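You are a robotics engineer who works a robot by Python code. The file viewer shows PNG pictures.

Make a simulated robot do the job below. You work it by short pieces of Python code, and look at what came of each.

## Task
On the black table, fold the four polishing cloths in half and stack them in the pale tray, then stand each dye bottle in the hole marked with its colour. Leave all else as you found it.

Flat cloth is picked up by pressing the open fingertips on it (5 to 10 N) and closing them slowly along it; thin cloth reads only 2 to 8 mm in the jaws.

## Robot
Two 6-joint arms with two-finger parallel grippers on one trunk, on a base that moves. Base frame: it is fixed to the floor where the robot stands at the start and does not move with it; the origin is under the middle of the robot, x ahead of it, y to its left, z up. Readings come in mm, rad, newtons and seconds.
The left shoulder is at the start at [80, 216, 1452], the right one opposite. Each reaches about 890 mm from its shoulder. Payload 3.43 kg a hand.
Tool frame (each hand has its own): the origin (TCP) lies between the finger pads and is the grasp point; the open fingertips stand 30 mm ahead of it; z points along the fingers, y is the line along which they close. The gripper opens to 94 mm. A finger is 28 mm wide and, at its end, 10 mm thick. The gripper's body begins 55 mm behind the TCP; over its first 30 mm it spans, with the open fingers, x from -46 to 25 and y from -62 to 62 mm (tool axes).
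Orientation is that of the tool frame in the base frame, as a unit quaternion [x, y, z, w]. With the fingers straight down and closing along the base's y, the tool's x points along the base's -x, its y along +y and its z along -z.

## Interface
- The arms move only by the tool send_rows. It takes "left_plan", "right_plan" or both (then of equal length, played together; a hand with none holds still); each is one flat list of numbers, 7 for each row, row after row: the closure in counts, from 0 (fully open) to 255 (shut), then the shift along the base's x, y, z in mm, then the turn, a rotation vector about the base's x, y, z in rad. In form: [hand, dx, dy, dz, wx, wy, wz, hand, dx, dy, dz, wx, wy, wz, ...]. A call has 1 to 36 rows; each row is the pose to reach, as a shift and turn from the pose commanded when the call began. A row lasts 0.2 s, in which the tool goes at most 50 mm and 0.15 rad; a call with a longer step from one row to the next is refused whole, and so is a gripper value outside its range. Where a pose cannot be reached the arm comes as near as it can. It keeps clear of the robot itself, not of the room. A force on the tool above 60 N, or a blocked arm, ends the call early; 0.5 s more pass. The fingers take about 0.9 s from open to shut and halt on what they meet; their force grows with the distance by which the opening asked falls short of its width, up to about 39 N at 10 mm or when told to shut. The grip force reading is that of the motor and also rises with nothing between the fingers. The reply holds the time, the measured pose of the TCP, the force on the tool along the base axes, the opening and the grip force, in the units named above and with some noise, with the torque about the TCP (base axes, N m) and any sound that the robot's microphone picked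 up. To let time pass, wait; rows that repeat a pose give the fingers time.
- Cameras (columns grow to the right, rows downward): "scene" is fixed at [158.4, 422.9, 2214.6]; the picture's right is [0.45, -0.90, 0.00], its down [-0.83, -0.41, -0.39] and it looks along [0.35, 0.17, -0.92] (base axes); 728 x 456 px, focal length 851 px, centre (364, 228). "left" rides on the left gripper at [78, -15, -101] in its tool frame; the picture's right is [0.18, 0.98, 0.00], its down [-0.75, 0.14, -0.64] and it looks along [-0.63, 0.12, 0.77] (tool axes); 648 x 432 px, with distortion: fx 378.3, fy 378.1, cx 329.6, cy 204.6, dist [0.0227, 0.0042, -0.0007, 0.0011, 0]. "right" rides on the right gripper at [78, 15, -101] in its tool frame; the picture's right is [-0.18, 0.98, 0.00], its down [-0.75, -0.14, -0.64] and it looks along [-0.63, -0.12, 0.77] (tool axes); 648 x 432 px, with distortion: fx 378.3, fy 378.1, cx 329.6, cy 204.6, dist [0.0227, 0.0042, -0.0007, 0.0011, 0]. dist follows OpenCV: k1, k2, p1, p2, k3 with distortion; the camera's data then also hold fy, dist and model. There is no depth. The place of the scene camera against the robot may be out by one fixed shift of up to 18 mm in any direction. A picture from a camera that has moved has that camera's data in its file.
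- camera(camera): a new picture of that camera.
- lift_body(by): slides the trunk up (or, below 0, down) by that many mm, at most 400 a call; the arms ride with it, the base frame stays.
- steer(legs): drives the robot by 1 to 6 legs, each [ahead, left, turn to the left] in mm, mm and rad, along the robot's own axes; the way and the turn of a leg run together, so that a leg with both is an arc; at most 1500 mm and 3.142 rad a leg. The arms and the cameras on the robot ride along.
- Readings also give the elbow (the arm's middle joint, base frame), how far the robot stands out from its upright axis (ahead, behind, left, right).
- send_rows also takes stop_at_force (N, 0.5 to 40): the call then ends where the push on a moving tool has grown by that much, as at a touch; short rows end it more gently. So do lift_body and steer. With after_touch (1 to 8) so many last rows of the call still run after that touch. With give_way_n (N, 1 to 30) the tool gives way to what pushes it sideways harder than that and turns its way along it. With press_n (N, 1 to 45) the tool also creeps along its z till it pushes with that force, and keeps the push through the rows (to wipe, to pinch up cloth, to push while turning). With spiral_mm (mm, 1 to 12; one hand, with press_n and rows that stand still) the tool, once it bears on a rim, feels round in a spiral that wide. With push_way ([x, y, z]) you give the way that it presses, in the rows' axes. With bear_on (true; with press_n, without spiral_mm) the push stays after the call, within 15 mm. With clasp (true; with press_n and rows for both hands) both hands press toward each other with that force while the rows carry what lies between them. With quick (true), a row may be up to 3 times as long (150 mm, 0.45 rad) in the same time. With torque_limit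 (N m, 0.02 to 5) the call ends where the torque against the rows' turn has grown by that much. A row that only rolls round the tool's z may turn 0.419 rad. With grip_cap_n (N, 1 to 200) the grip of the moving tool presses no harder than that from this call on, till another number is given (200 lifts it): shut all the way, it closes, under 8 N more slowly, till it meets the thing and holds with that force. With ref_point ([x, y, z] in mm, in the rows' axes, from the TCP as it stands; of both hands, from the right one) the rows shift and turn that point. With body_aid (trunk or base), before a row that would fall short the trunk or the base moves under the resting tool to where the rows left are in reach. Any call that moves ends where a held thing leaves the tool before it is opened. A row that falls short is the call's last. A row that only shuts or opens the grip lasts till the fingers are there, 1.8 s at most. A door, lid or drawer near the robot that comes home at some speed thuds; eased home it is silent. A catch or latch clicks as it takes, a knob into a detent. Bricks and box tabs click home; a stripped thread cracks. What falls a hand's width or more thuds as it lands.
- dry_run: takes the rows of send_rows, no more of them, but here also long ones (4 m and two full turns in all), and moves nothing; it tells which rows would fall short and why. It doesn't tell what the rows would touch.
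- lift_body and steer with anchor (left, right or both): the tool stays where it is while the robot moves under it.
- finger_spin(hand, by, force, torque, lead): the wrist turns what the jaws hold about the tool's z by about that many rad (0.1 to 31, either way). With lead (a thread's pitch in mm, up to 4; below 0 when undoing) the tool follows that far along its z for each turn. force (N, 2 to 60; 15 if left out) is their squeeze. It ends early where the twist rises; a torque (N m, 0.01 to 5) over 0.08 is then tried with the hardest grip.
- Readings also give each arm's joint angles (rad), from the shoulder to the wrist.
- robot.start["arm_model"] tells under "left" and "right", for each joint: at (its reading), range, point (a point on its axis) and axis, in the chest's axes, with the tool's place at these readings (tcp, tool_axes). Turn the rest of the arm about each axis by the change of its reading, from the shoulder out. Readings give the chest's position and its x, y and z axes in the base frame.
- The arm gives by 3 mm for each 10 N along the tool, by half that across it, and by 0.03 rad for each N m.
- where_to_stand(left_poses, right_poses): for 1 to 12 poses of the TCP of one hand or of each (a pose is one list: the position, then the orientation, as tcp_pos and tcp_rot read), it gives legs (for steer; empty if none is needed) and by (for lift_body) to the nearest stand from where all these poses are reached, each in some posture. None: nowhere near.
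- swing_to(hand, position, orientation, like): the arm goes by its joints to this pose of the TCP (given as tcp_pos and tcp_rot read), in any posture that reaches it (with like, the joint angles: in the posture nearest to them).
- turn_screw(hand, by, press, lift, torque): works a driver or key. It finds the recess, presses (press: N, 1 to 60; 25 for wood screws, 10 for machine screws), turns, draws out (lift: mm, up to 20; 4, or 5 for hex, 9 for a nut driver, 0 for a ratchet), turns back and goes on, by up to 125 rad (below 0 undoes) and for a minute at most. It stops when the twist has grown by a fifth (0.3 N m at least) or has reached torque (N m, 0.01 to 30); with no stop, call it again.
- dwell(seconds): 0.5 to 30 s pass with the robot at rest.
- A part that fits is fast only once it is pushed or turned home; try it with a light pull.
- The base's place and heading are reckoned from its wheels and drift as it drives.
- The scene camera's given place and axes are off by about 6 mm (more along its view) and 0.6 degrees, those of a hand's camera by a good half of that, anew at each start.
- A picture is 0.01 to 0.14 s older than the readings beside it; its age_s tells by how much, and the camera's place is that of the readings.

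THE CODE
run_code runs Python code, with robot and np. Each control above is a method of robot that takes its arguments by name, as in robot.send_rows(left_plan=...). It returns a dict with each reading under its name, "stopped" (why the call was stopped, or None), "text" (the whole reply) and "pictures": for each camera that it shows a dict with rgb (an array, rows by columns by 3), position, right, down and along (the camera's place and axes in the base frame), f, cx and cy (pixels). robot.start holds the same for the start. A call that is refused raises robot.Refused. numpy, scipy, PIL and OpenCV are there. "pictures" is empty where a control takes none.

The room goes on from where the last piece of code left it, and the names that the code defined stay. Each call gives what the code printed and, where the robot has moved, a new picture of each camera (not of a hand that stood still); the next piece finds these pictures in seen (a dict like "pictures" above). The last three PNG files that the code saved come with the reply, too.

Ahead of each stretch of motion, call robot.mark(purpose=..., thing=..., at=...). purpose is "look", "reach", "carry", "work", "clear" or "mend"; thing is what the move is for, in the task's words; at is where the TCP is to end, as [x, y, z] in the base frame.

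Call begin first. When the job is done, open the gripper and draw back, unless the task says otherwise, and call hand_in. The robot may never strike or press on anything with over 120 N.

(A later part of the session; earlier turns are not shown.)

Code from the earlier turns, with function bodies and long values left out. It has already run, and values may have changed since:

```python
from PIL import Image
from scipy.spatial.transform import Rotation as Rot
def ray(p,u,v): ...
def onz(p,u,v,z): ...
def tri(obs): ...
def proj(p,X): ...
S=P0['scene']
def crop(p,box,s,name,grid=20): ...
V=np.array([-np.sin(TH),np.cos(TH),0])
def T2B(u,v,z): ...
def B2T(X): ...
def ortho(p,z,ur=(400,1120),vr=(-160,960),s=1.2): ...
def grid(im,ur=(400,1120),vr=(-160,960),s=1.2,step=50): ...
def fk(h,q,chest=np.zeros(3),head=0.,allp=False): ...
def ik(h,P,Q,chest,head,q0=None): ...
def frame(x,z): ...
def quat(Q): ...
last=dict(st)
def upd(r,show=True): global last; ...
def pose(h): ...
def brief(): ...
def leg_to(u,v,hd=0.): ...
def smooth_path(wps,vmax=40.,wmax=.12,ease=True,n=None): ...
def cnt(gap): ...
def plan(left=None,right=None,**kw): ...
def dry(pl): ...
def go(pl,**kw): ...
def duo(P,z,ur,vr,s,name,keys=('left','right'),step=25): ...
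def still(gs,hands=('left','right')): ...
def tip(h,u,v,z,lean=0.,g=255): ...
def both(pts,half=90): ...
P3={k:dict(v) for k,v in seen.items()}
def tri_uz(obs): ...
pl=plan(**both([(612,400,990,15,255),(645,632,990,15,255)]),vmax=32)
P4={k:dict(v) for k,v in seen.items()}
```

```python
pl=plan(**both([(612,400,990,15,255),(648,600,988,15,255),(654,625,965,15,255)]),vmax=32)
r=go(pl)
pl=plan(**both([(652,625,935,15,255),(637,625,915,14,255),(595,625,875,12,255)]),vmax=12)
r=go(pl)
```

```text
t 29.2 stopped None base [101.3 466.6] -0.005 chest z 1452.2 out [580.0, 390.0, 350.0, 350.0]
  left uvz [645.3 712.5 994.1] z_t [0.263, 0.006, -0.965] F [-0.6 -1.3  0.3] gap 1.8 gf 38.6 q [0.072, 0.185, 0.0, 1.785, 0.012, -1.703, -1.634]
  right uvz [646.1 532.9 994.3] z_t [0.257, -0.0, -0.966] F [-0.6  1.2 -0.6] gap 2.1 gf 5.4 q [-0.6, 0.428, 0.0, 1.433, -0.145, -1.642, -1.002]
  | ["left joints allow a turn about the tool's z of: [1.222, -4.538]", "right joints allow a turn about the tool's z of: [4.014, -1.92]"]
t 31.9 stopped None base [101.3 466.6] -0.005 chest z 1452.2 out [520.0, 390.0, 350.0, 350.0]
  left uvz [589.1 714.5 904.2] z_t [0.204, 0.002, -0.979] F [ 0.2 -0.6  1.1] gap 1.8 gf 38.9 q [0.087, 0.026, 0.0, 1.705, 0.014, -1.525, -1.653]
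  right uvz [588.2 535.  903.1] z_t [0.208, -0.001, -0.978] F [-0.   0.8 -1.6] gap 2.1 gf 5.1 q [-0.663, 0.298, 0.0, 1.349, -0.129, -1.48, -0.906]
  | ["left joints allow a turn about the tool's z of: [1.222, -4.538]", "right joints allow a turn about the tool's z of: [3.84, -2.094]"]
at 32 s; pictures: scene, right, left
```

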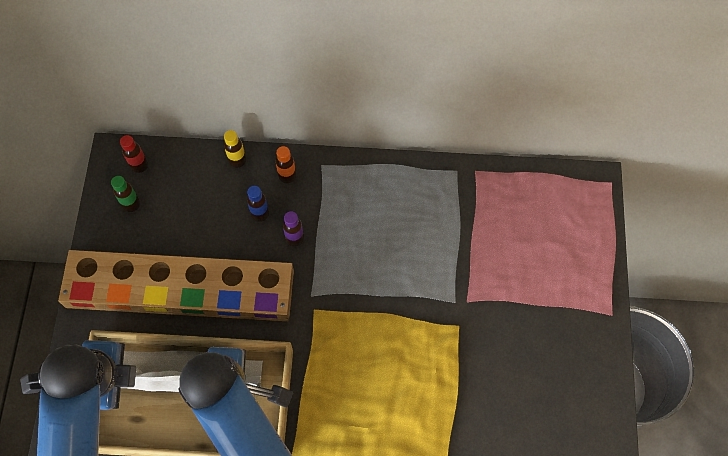

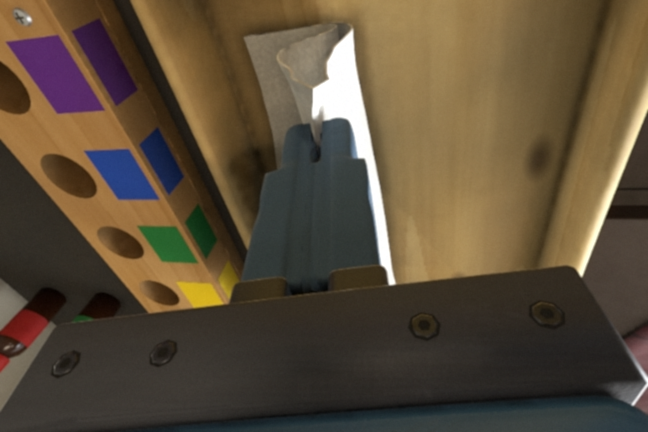

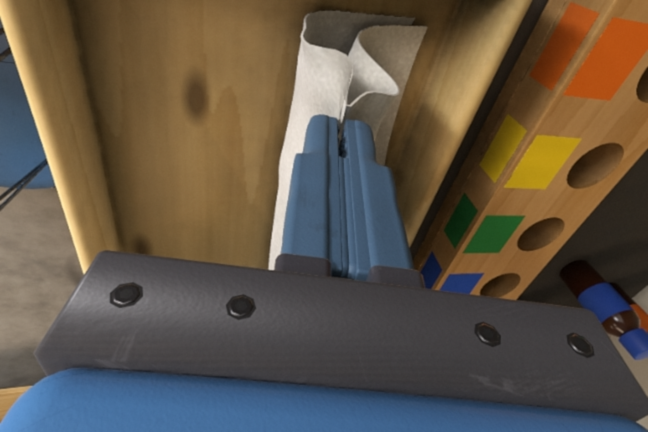

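```python
P5={k:dict(v) for k,v in seen.items()}
duo(P5,808,(440,720),(450,820),1.9,'d.png',step=25)
duo(P5,850,(440,720),(450,820),1.9,'e.png',step=25)
```

```text
at 32 s; pictures: d.png, e.png
```

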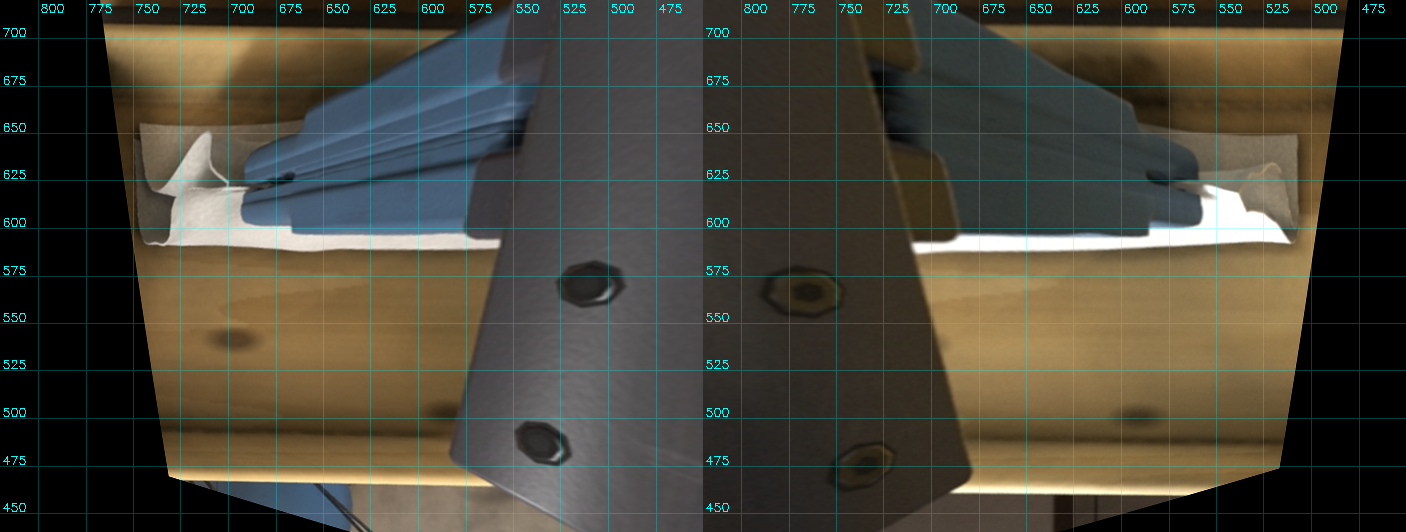

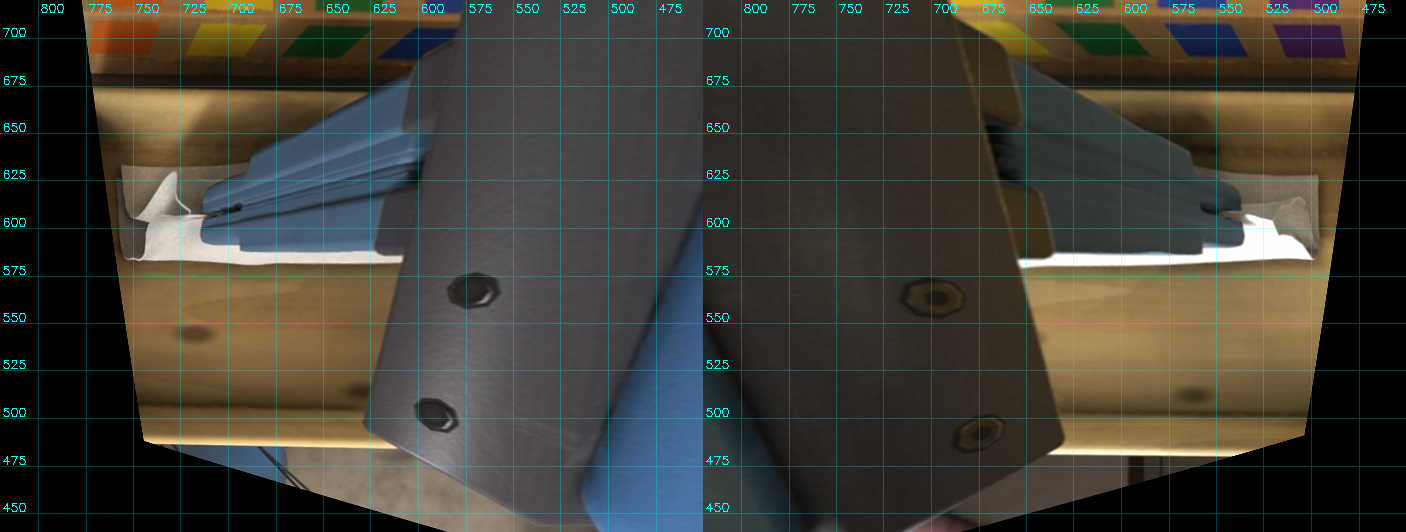

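```python
pl=plan(**both([(560,625,843,9,255),(528,625,819,5,255)]),vmax=12)
r=go(pl)
assert r['stopped'] is None
robot.mark(purpose='clear',thing='white polishing cloth',at=T2B(535,715,920).tolist())
r=go(still([cnt(18)]))
P6={k:robot.camera(camera=k)['pictures'][k] for k in ('left','right')}
Image.fromarray(np.hstack([P6['left']['rgb'],P6['right']['rgb']])).save('a.png')
pl=plan(**both([(531,625,850,4,cnt(18)),(540,625,890,0,cnt(30))]),vmax=20)
r=go(pl)
```

```text
t 34.3 stopped None base [101.3 466.6] -0.005 chest z 1452.2 out [470.0, 390.0, 350.0, 350.0]
  left uvz [526.  715.3 849.5] z_t [0.09, -0.006, -0.996] F [ 0.5 -2.2  1.9] gap 1.8 gf 38.9 q [0.105, -0.079, 0.0, 1.656, 0.016, -1.489, -1.681]
  right uvz [525.4 534.9 849.6] z_t [0.088, 0.005, -0.996] F [ 1.7  2.1 -2. ] gap 2.1 gf 5.1 q [-0.716, 0.222, 0.0, 1.3, -0.054, -1.45, -0.85]
  | ["left joints allow a turn about the tool's z of: [1.222, -4.538]", "right joints allow a turn about the tool's z of: [3.84, -2.094]"]
t 35.4 stopped None base [101.3 466.6] -0.005 chest z 1452.2 out [470.0, 390.0, 350.0, 350.0]
  left uvz [525.1 715.4 849.2] z_t [0.09, -0.006, -0.996] F [-0.3 -0.9 -0.1] gap 17.7 gf 0.0 q [0.105, -0.08, 0.0, 1.66, 0.014, -1.489, -1.679]
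  right uvz [525.5 535.  849.4] z_t [0.088, 0.005, -0.996] F [ 1.2  0.5 -1.9] gap 18.3 gf 0.1 q [-0.716, 0.222, 0.0, 1.299, -0.054, -1.449, -0.85]
  | ["left joints allow a turn about the tool's z of: [1.222, -4.538]", "right joints allow a turn about the tool's z of: [3.84, -2.094]"]
t 37.1 stopped None base [101.3 466.6] -0.005 chest z 1452.2 out [490.0, 390.0, 350.0, 350.0]
  left uvz [540.  714.3 920.1] z_t [0.003, -0.001, -1.0] F [-0.4  0.1  0.7] gap 30.0 gf 0.0 q [0.089, 0.01, 0.0, 1.785, 0.0, -1.796, -1.656]
  right uvz [540.5 535.3 920.4] z_t [-0.001, -0.003, -1.0] F [ 1.1  0.2 -0.7] gap 29.4 gf 0.1 q [-0.67, 0.288, 0.0, 1.431, -0.002, -1.721, -0.906]
  | ["left joints allow a turn about the tool's z of: [1.222, -4.538]", "right joints allow a turn about the tool's z of: [3.84, -2.094]"]
at 37 s; pictures: scene, right, left, a.png
```

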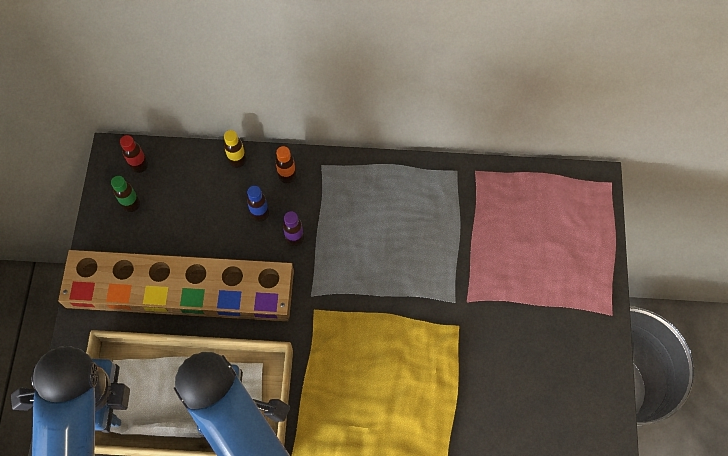

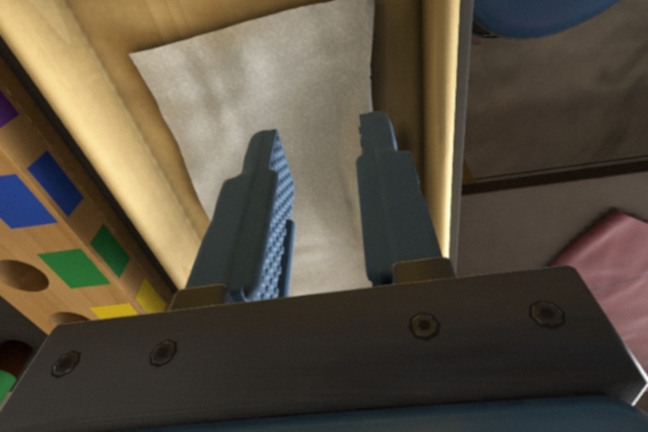

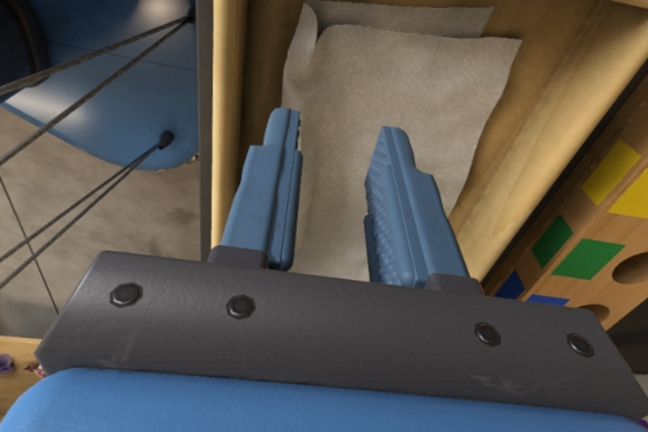

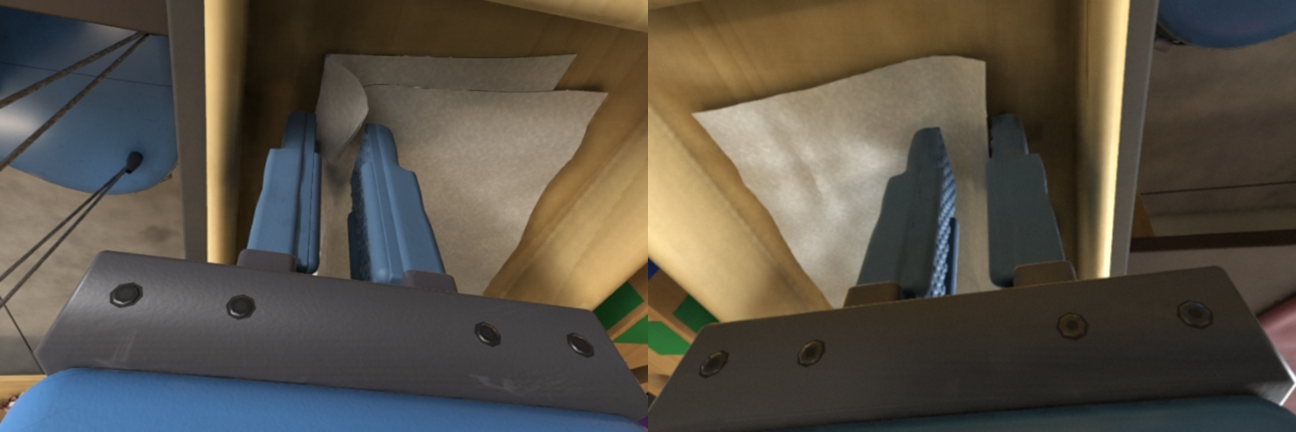

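```python
P7={k:dict(v) for k,v in seen.items()}
duo(P7,810,(440,720),(450,820),1.9,'d.png',step=25)
def rel(X):
    x,y,h=last['robot x, y, heading'];d=np.array(X)-[x,y,0];c,s=np.cos(h),np.sin(h);return np.array([c*d[0]+s*d[1],-s*d[0]+c*d[1],d[2]])
x,e=tri([(P7['left'],167,139),(P6['left'],134,161)]);print('anchor',rel(x),e)
for z in (150,250,350,450): print(z,[rel(onz(P7['left'],*p,z)) for p in [(167,139),(192,16),(150,170),(195,152),(60,145),(45,60)]], rel(onz(P7['right'],540,38,z)))
crop(P7['left'],(0,0,240,340),3,'a.png',20)
crop(P7['right'],(440,0,648,400),3,'b.png',20)
for z in (0,400,800): print('pink thing',z,B2T(onz(P7['right'],615,210,z)),B2T(onz(P7['right'],550,265,z)),'bar',B2T(onz(P7['right'],470,188,z)),B2T(onz(P7['right'],645,163,z)))
```

```text
anchor [ 152.6 -158.2  290.3] [0.9118446068277407, 0.9118446068277853]
150 [array([ 101.8, -251.3,  150. ]), array([178.2,  63.7, 150. ]), array([  47.7, -362. ,  150. ]), array([ 171.9, -277.8,  150. ]), array([-173.3, -324.9,  150. ]), array([-147.8,  -95.9,  150. ])] [ 18.3 325.5 150. ]
250 [array([ 138.7, -184.9,  250. ]), array([206.3,  94. , 250. ]), array([  90.8, -282.9,  250. ]), array([ 200.7, -208.3,  250. ]), array([-104.8, -250. ,  250. ]), array([-82.3, -47.4, 250. ])] [ 65.  287.4 250. ]
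350 [array([ 175.6, -118.5,  350. ]), array([234.5, 124.2, 350. ]), array([ 133.9, -203.8,  350. ]), array([ 229.6, -138.9,  350. ]), array([ -36.3, -175.2,  350. ]), array([-16.7,   1.2, 350. ])] [111.6 249.3 350. ]
450 [array([212.5, -52.1, 450. ]), array([262.6, 154.4, 450. ]), array([ 177. , -124.7,  450. ]), array([258.5, -69.5, 450. ]), array([  32.2, -100.3,  450. ]), array([ 48.8,  49.8, 450. ])] [158.3 211.2 450. ]
pink thing 0 [-301.3 1502.5    0. ] [-134.2 1767.3   -0. ] bar [ 198.6 1309.6    0. ] [-335.1 1309.1    0. ]
pink thing 400 [  22.8 1093.5  400. ] [ 124.4 1254.6  400. ] bar [326.9 976.1 400. ] [  2.2 975.8 400. ]
pink thing 800 [346.8 684.5 800. ] [383.1 741.9 800. ] bar [455.2 642.7 800. ] [339.5 642.6 800. ]
at 37 s; pictures: d.png, a.png, b.png
```

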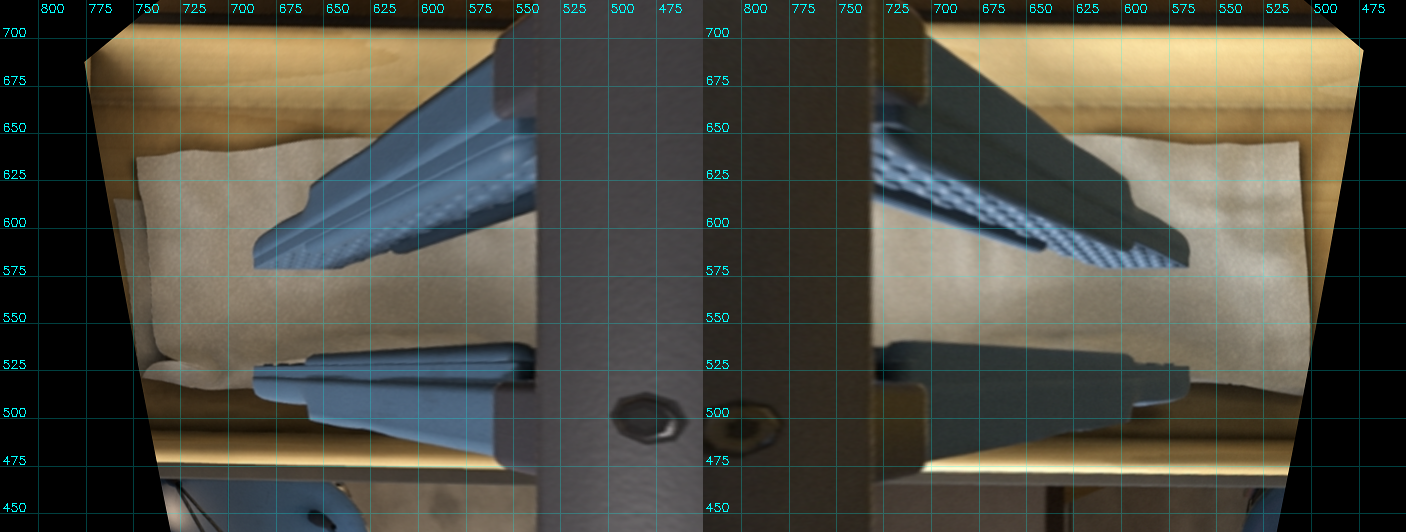

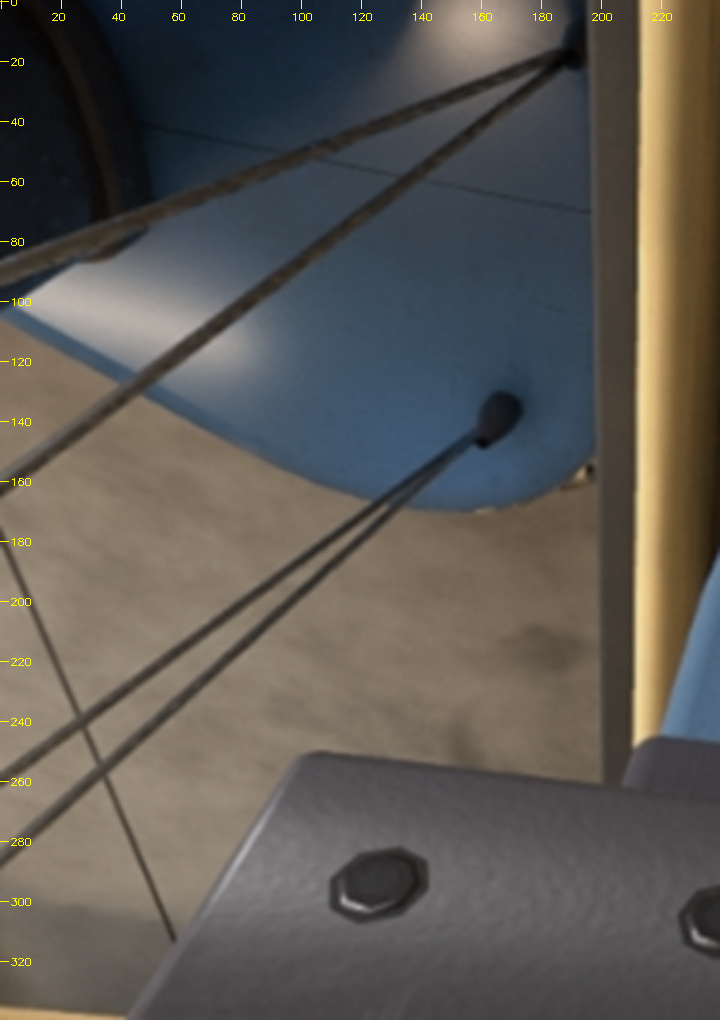

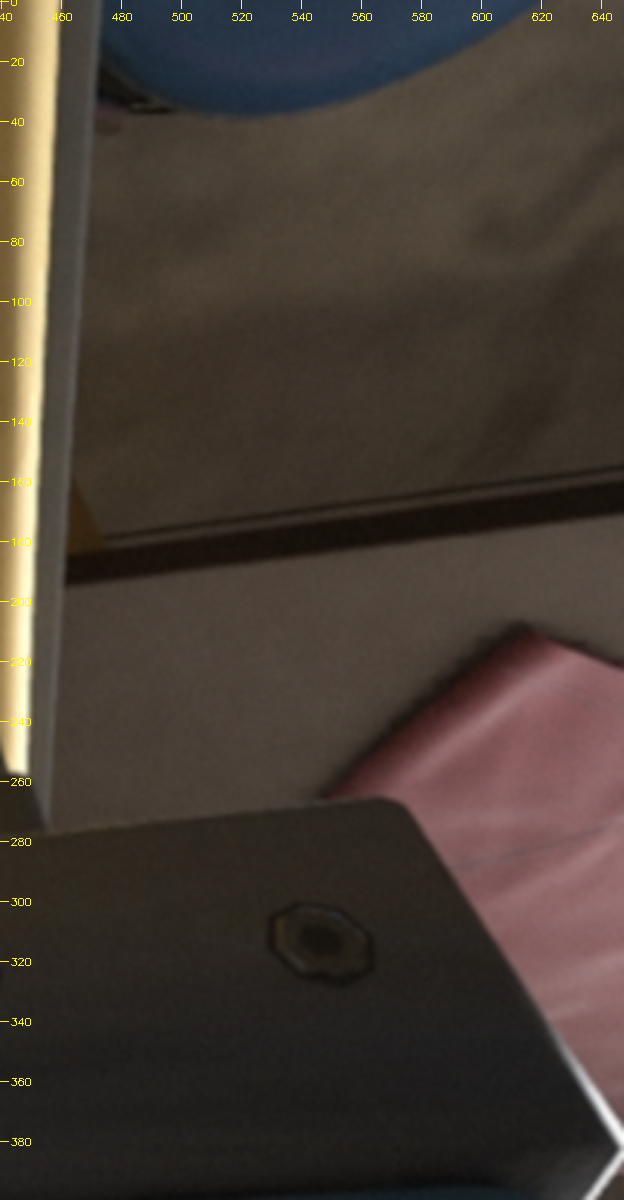

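```python
def both2(pts,half=90):
    """pts: (u,vmid,ztip,lean,grip,yaw)"""
    out=dict(left=[],right=[])
    for u,v,z,l,g,yaw in pts:
        Rz=Rot.from_euler('z',yaw).as_matrix();c=T2B(u,v,0)
        for h,s in (('left',1),('right',-1)):
            P,Q,_=tip(h,u,v+s*half,z,l,g);out[h].append((c+Rz@(P-c),Rz@Q,g))
    return out
g=cnt(44)
robot.mark(purpose='reach',thing='yellow polishing cloth',at=T2B(617,398,831).tolist())
pl=plan(**both2([(590,380,895,0,g,-.05),(611,308,865,0,g,-.066)]),vmax=42);dry(pl)
r=go(pl)
P8={k:robot.camera(camera=k)['pictures'][k] for k in ('left','right','scene')}
duo(P8,803,(440,780),(140,480),2.1,'d.png',step=25)
crop(P8['scene'],(60,320,310,456),5,'c.png',20)
```

```text
rows 10 every row is in reach
t 39.5 stopped None base [101.3 466.6] -0.005 chest z 1452.2 out [570.0, 390.0, 340.0, 350.0]
  left uvz [616.8 397.7 895.2] z_t [-0.004, 0.007, -1.0] F [-0.2  0.4  0.9] gap 43.2 gf 0.1 q [-0.579, 0.499, 0.0, 1.026, -0.003, -1.532, -1.047]
  right uvz [604.9 217.5 894.3] z_t [-0.0, 0.004, -1.0] F [ 0.2 -0.1 -0.9] gap 43.2 gf 0.2 q [0.08, 0.192, 0.0, 1.482, 0.005, -1.674, -1.59]
  | ["left joints allow a turn about the tool's z of: [1.92, -4.014]", "right joints allow a turn about the tool's z of: [4.538, -1.396]"]
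at 39 s; pictures: scene, right, left, d.png, c.png
```

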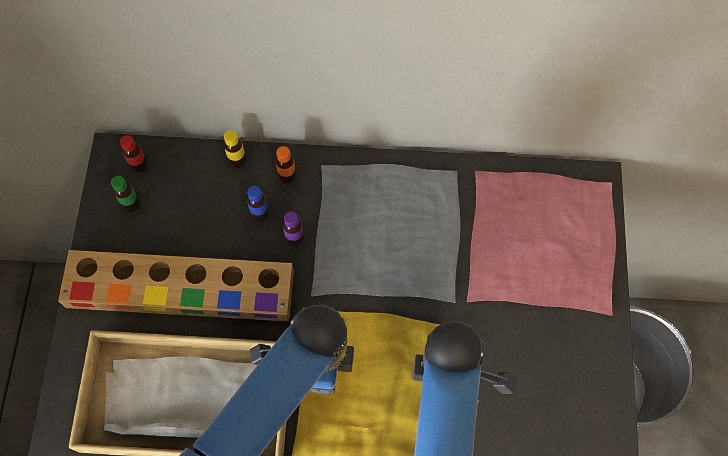

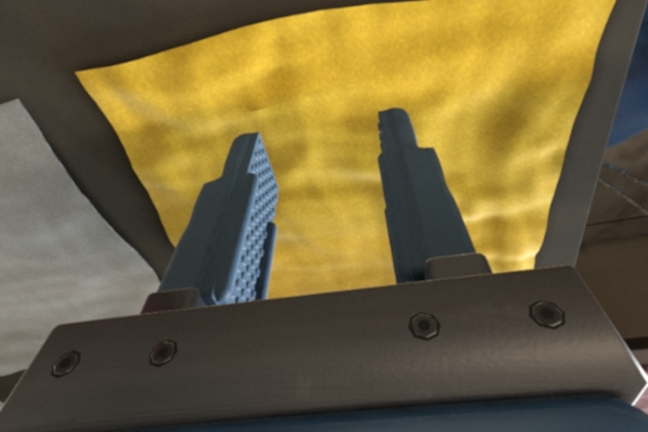

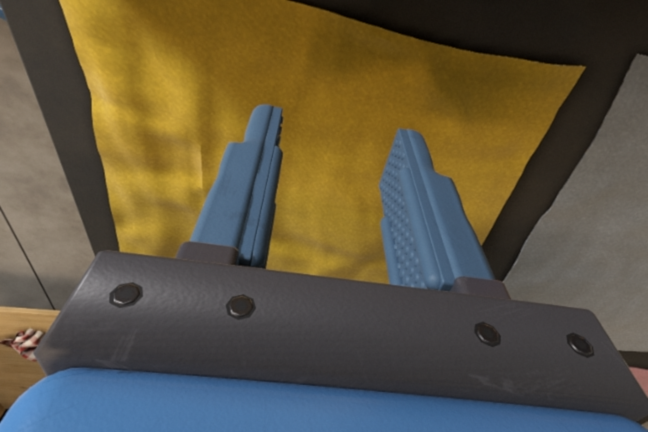

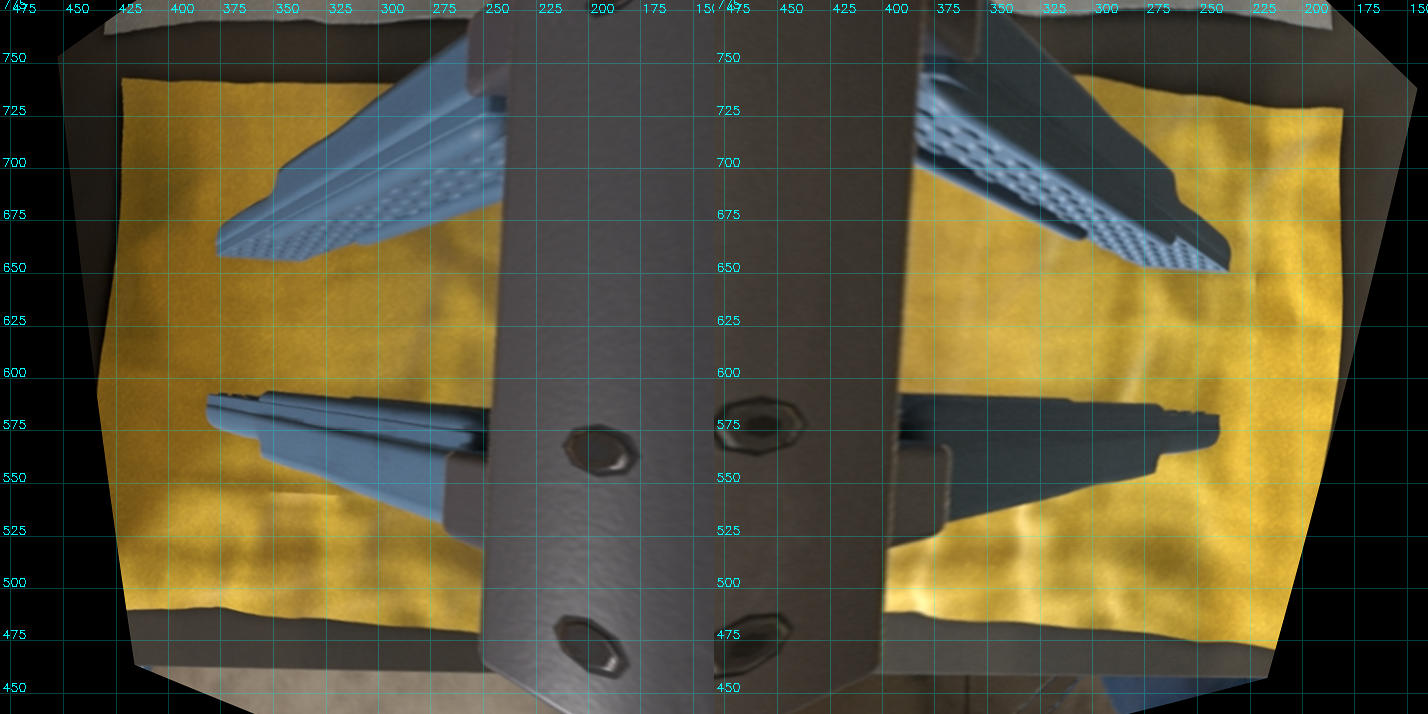

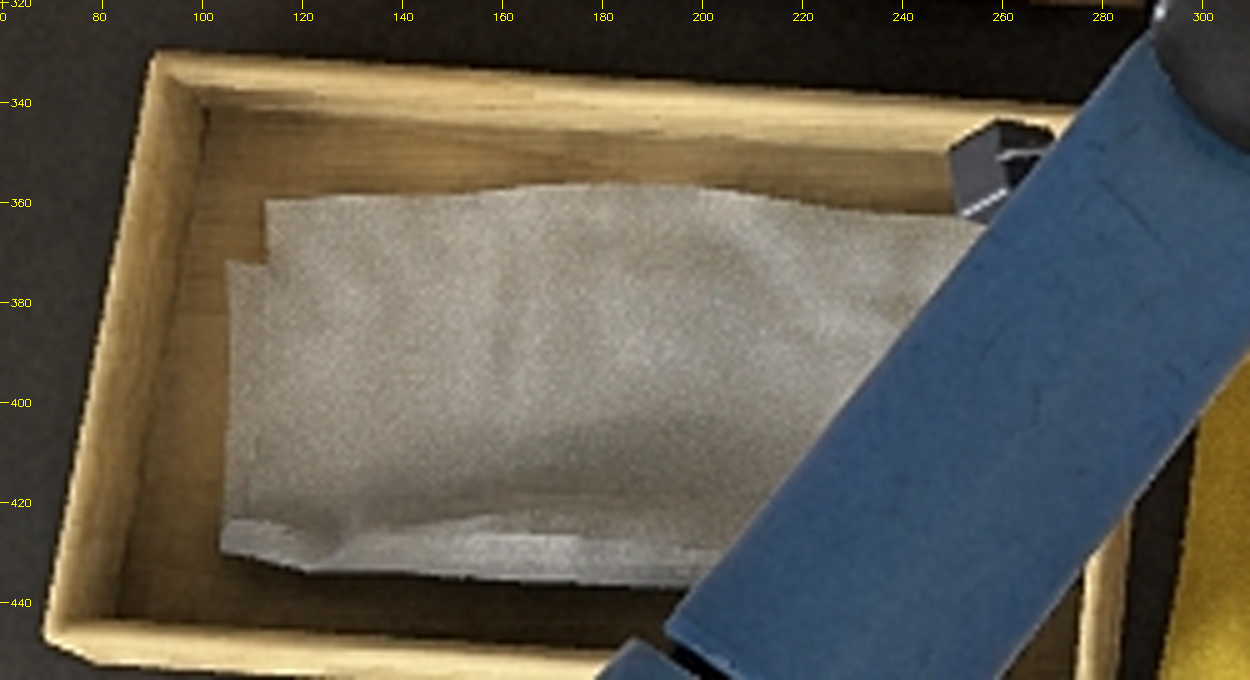

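```python
def pinch(u,v,yaw,g0,gap0=44):
    pl=plan(**both2([(u,v,802.5,0,g0,yaw)]),vmax=22);r=go(pl)
    if r['stopped']: return r
    r=go(still([g0]*7),press_n=7)
    gaps=list(np.linspace(gap0,0,9)[1:])+[0,0]
    d=Rot.from_euler('z',yaw).apply(V);pl={}
    for h,s in (('left',1),('right',-1)):
        pl[h+'_plan']=[float(x) for i,gp in enumerate(gaps) for x in (cnt(gp),*(s*d*0.2*min(i+1,8)),0,0,0)]
    return go(pl,press_n=7)
r=pinch(611,306,-.075,g)
```

```text
t 40.9 stopped None base [101.3 466.6] -0.005 chest z 1452.2 out [570.0, 390.0, 340.0, 350.0]
  left uvz [618.4 395.7 832.3] z_t [0.002, 0.001, -1.0] F [-0.8  0.4  0.1] gap 43.2 gf 0.2 q [-0.581, 0.585, 0.0, 0.672, -0.002, -1.255, -1.065]
  right uvz [603.9 216.6 832.5] z_t [-0.001, -0.003, -1.0] F [-0.5  0.4  0.2] gap 43.2 gf 0.0 q [0.079, 0.211, 0.0, 1.262, -0.003, -1.473, -1.58]
  | ["left joints allow a turn about the tool's z of: [1.92, -4.014]", "right joints allow a turn about the tool's z of: [4.538, -1.396]"]
t 42.5 stopped None base [101.3 466.6] -0.005 chest z 1452.2 out [570.0, 390.0, 340.0, 350.0]
  left uvz [618.3 395.5 831.5] z_t [0.002, 0.001, -1.0] F [-1.2  1.8  6.3] gap 43.2 gf 0.1 q [-0.581, 0.599, 0.0, 0.641, -0.002, -1.239, -1.065]
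  right uvz [604.3 216.7 831.2] z_t [0.001, -0.006, -1.0] F [-1.8  0.6  8.9] gap 43.2 gf 0.2 q [0.079, 0.216, 0.0, 1.246, -0.005, -1.464, -1.58]
  | ["left joints allow a turn about the tool's z of: [1.92, -4.014]", "right joints allow a turn about the tool's z of: [4.538, -1.396]"]
t 51.1 stopped None base [101.3 466.6] -0.005 chest z 1452.2 out [570.0, 390.0, 340.0, 350.0]
  left uvz [617.9 395.7 831.5] z_t [-0.001, -0.01, -1.0] F [-2.9 -1.6  5.7] gap 1.8 gf 38.5 q [-0.576, 0.592, 0.0, 0.656, 0.01, -1.244, -1.075]
  right uvz [603.5 215.4 831.5] z_t [0.006, -0.006, -1.0] F [-1.3 -0.2  7.5] gap 2.1 gf 8.3 q [0.08, 0.211, 0.0, 1.257, -0.005, -1.461, -1.578]
  | ["left joints allow a turn about the tool's z of: [1.92, -4.014]", "right joints allow a turn about the tool's z of: [4.538, -1.396]"]
at 51 s; pictures: scene, right, left
```

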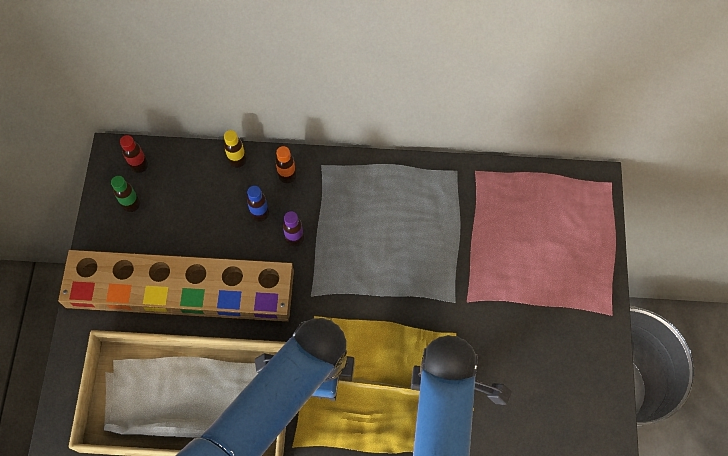

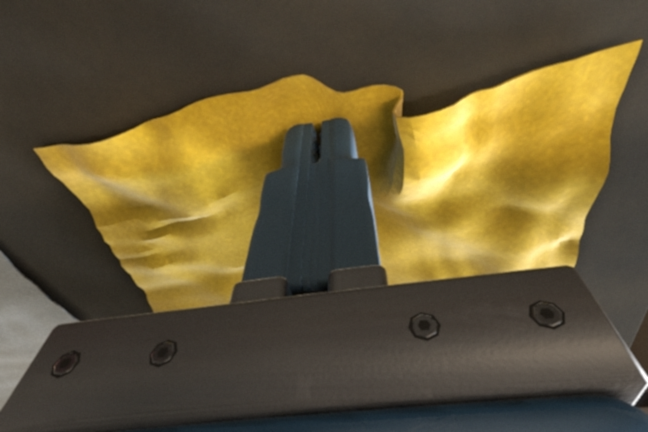

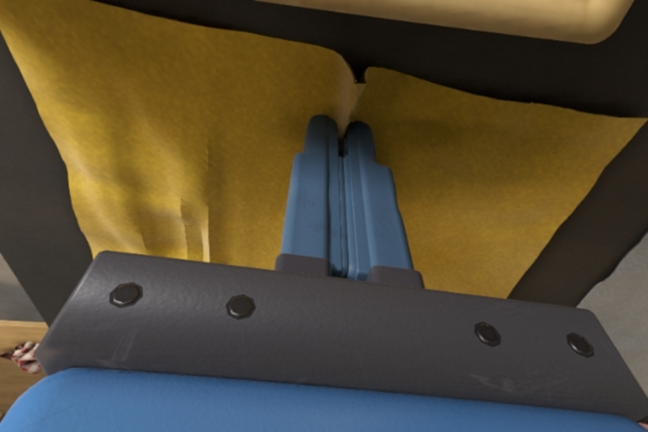

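```python
robot.mark(purpose='work',thing='yellow polishing cloth',at=T2B(605,396,1019).tolist())
pl=plan(**both2([(611,306,860,0,255,-.07),(612,306,992,15,255,0)],half=91),vmax=18)
r=go(pl)
```

```text
t 54.1 stopped None base [101.3 466.6] -0.005 chest z 1452.2 out [540.0, 390.0, 340.0, 360.0]
  left uvz [ 605.1  397.4 1017.3] z_t [0.26, -0.002, -0.966] F [-1.2 -5.9 -0.1] gap 1.8 gf 39.2 q [-0.656, 0.353, 0.0, 1.62, -0.162, -1.761, -0.962]
  right uvz [ 604.7  215.9 1016.6] z_t [0.252, 0.007, -0.968] F [-0.3  5.4 -1.9] gap 2.1 gf 8.5 q [0.098, 0.112, 0.0, 1.957, 0.035, -1.815, -1.656]
  | ["left joints allow a turn about the tool's z of: [1.92, -3.84]", "right joints allow a turn about the tool's z of: [4.538, -1.222]"]
at 54 s; pictures: scene, right, left
```

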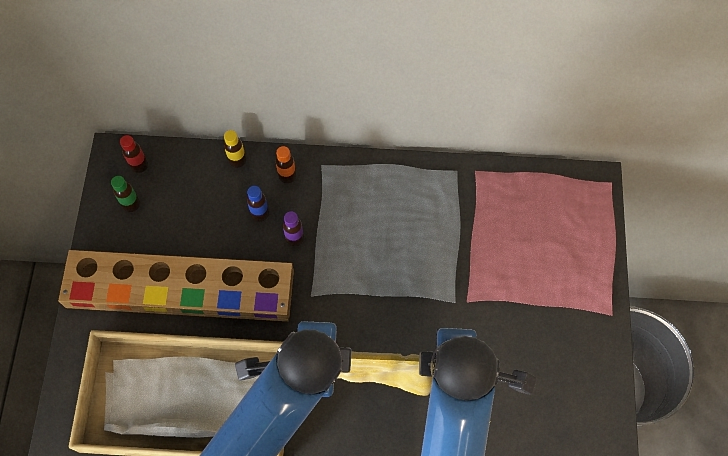

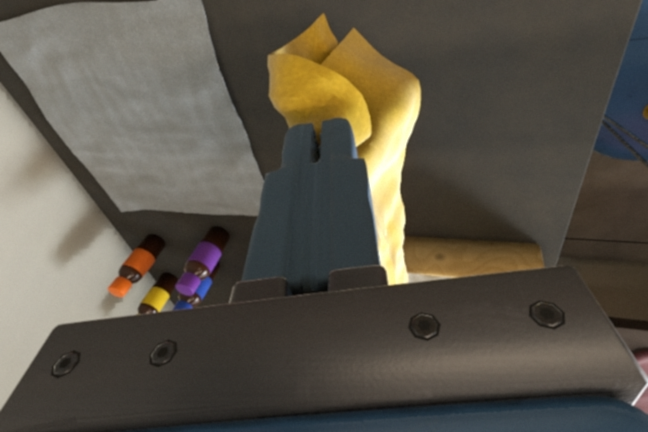

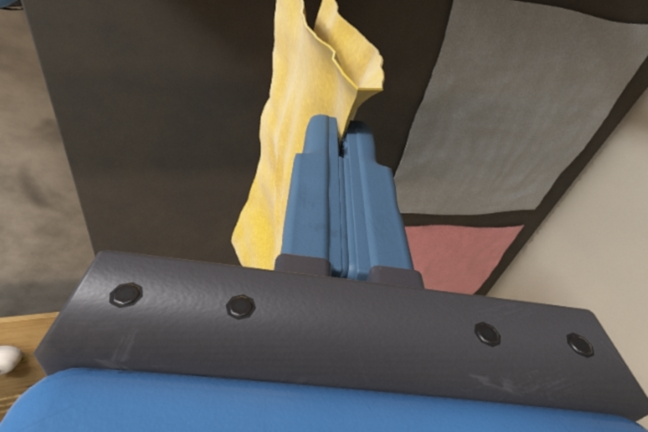

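```python
robot.mark(purpose='carry',thing='yellow polishing cloth',at=T2B(524,715,859).tolist())
pl=plan(**both2([(622,380,992,15,255,0),(650,595,988,15,255,0),(657,625,965,15,255,0)],half=90),vmax=34);dry(pl)
r=go(pl)
pl=plan(**both([(655,625,938,15,255),(638,625,917,16,255),(595,625,879,19,255)]),vmax=12)
r=go(pl)
```

```text
rows 12 every row is in reach
t 56.9 stopped None base [101.3 466.6] -0.005 chest z 1452.2 out [580.0, 390.0, 350.0, 350.0]
  left uvz [648.7 716.2 993.4] z_t [0.258, 0.005, -0.966] F [ 0.3 -5.   0.7] gap 1.8 gf 39.0 q [0.08, 0.195, 0.0, 1.768, 0.016, -1.703, -1.641]
  right uvz [648.9 534.8 994.7] z_t [0.261, -0.003, -0.965] F [-0.3  4.7 -1.1] gap 2.1 gf 8.1 q [-0.604, 0.436, 0.0, 1.417, -0.15, -1.637, -0.998]
  | ["left joints allow a turn about the tool's z of: [1.222, -4.538]", "right joints allow a turn about the tool's z of: [4.014, -1.92]"]
t 59.7 stopped None base [101.3 466.6] -0.005 chest z 1452.2 out [510.0, 390.0, 350.0, 350.0]
  left uvz [585.  714.8 907.8] z_t [0.321, 0.006, -0.947] F [ 0.7 -1.8  1.5] gap 1.8 gf 38.9 q [0.093, -0.051, 0.0, 1.78, 0.024, -1.401, -1.653]
  right uvz [585.1 534.3 907.1] z_t [0.322, 0.001, -0.947] F [-0.4  3.6 -1.4] gap 2.1 gf 8.8 q [-0.698, 0.236, 0.0, 1.429, -0.209, -1.41, -0.873]
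  | ["left joints allow a turn about the tool's z of: [1.222, -4.538]", "right joints allow a turn about the tool's z of: [3.84, -2.094]"]
at 60 s; pictures: scene, right, left
```

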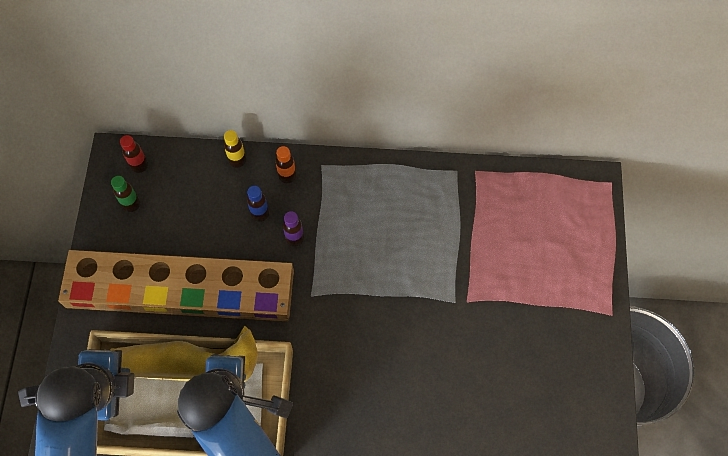

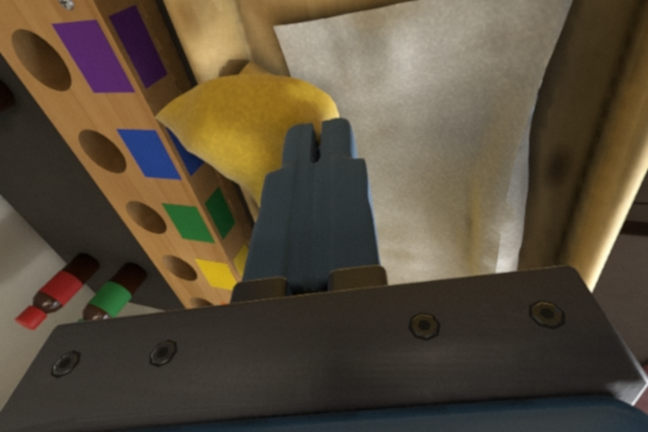

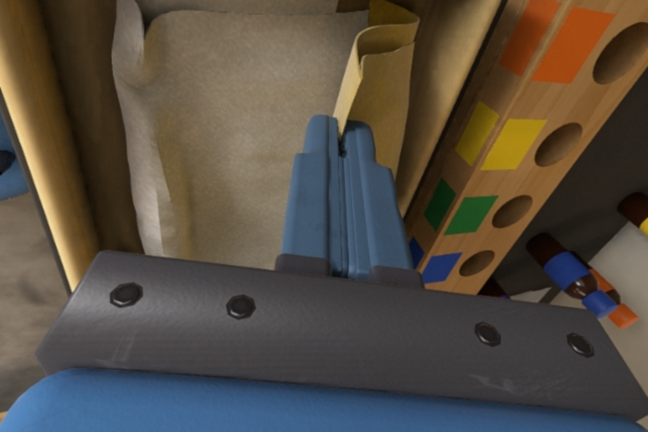

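```python
pl=plan(**both([(560,625,853,22,255),(534,625,833,24,255)]),vmax=12)
r=go(pl)
```

```text
t 61.9 stopped None base [101.3 466.6] -0.005 chest z 1452.2 out [440.0, 390.0, 350.0, 350.0]
  left uvz [522.2 715.  860. ] z_t [0.408, -0.005, -0.913] F [ 0.3 -1.6  1.3] gap 1.8 gf 38.7 q [0.129, -0.262, 0.0, 1.806, 0.061, -1.127, -1.716]
  right uvz [521.9 534.8 860. ] z_t [0.409, -0.006, -0.912] F [ 0.1  0.9 -1. ] gap 2.1 gf 8.1 q [-0.84, 0.082, 0.0, 1.457, -0.33, -1.267, -0.677]
  | ["left joints allow a turn about the tool's z of: [1.222, -4.712]", "right joints allow a turn about the tool's z of: [3.665, -2.269]"]
at 62 s; pictures: scene, right, left
```

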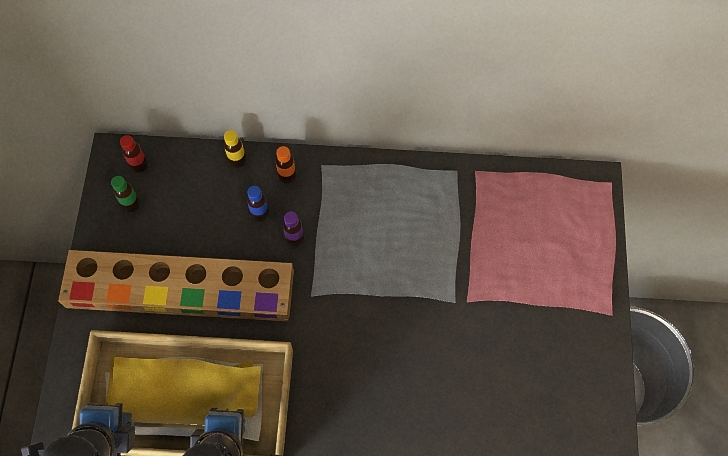

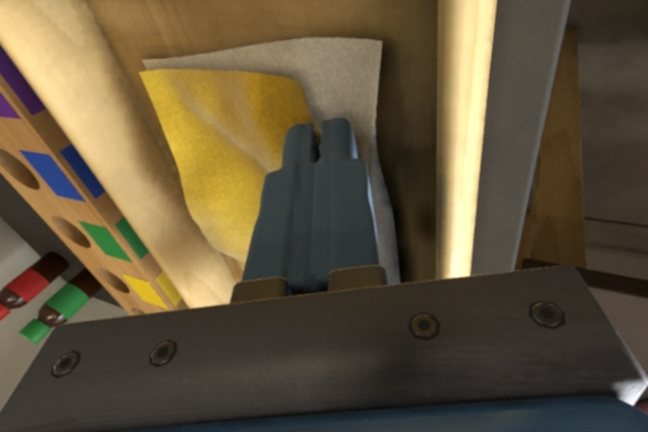

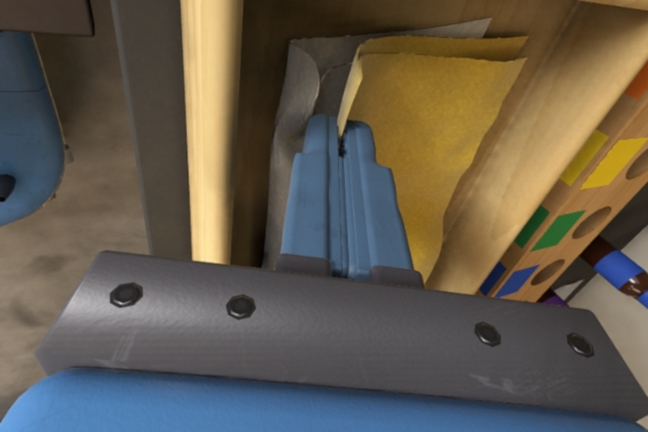

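```python
robot.mark(purpose='clear',thing='yellow polishing cloth',at=T2B(525,715,935).tolist())
r=go(still([cnt(18)]))
pl=plan(**both([(527,625,852,22,cnt(18)),(528,625,905,8,cnt(36))]),vmax=20)
r=go(pl)
P9={k:robot.camera(camera=k)['pictures'][k] for k in ('left','right','scene')}
duo(P9,815,(440,720),(450,820),1.9,'d.png',step=25)
```

```text
t 62.7 stopped None base [101.3 466.6] -0.005 chest z 1452.2 out [450.0, 390.0, 350.0, 350.0]
  left uvz [522.5 716.1 860.7] z_t [0.408, -0.005, -0.913] F [-0.3 -0.6  1.2] gap 18.0 gf 0.1 q [0.133, -0.262, 0.0, 1.808, 0.063, -1.131, -1.719]
  right uvz [522.1 534.6 860.7] z_t [0.409, -0.006, -0.912] F [-0.1  0.7 -1.6] gap 18.0 gf 0.1 q [-0.838, 0.082, 0.0, 1.461, -0.328, -1.269, -0.679]
  | ["left joints allow a turn about the tool's z of: [1.222, -4.712]", "right joints allow a turn about the tool's z of: [3.665, -2.269]"]
t 64.7 stopped None base [101.3 466.6] -0.005 chest z 1452.2 out [460.0, 390.0, 350.0, 350.0]
  left uvz [523.4 714.8 934.4] z_t [0.137, -0.0, -0.991] F [ 0.4 -0.1 -0.4] gap 36.9 gf 0.0 q [0.103, -0.106, 0.0, 1.95, 0.014, -1.705, -1.665]
  right uvz [524.2 535.1 934.5] z_t [0.14, 0.002, -0.99] F [ 0.5  1.3 -1. ] gap 36.0 gf 0.0 q [-0.737, 0.188, 0.0, 1.606, -0.094, -1.688, -0.853]
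  | ["left joints allow a turn about the tool's z of: [1.222, -4.538]", "right joints allow a turn about the tool's z of: [3.84, -2.094]"]
at 65 s; pictures: scene, right, left, d.png
```

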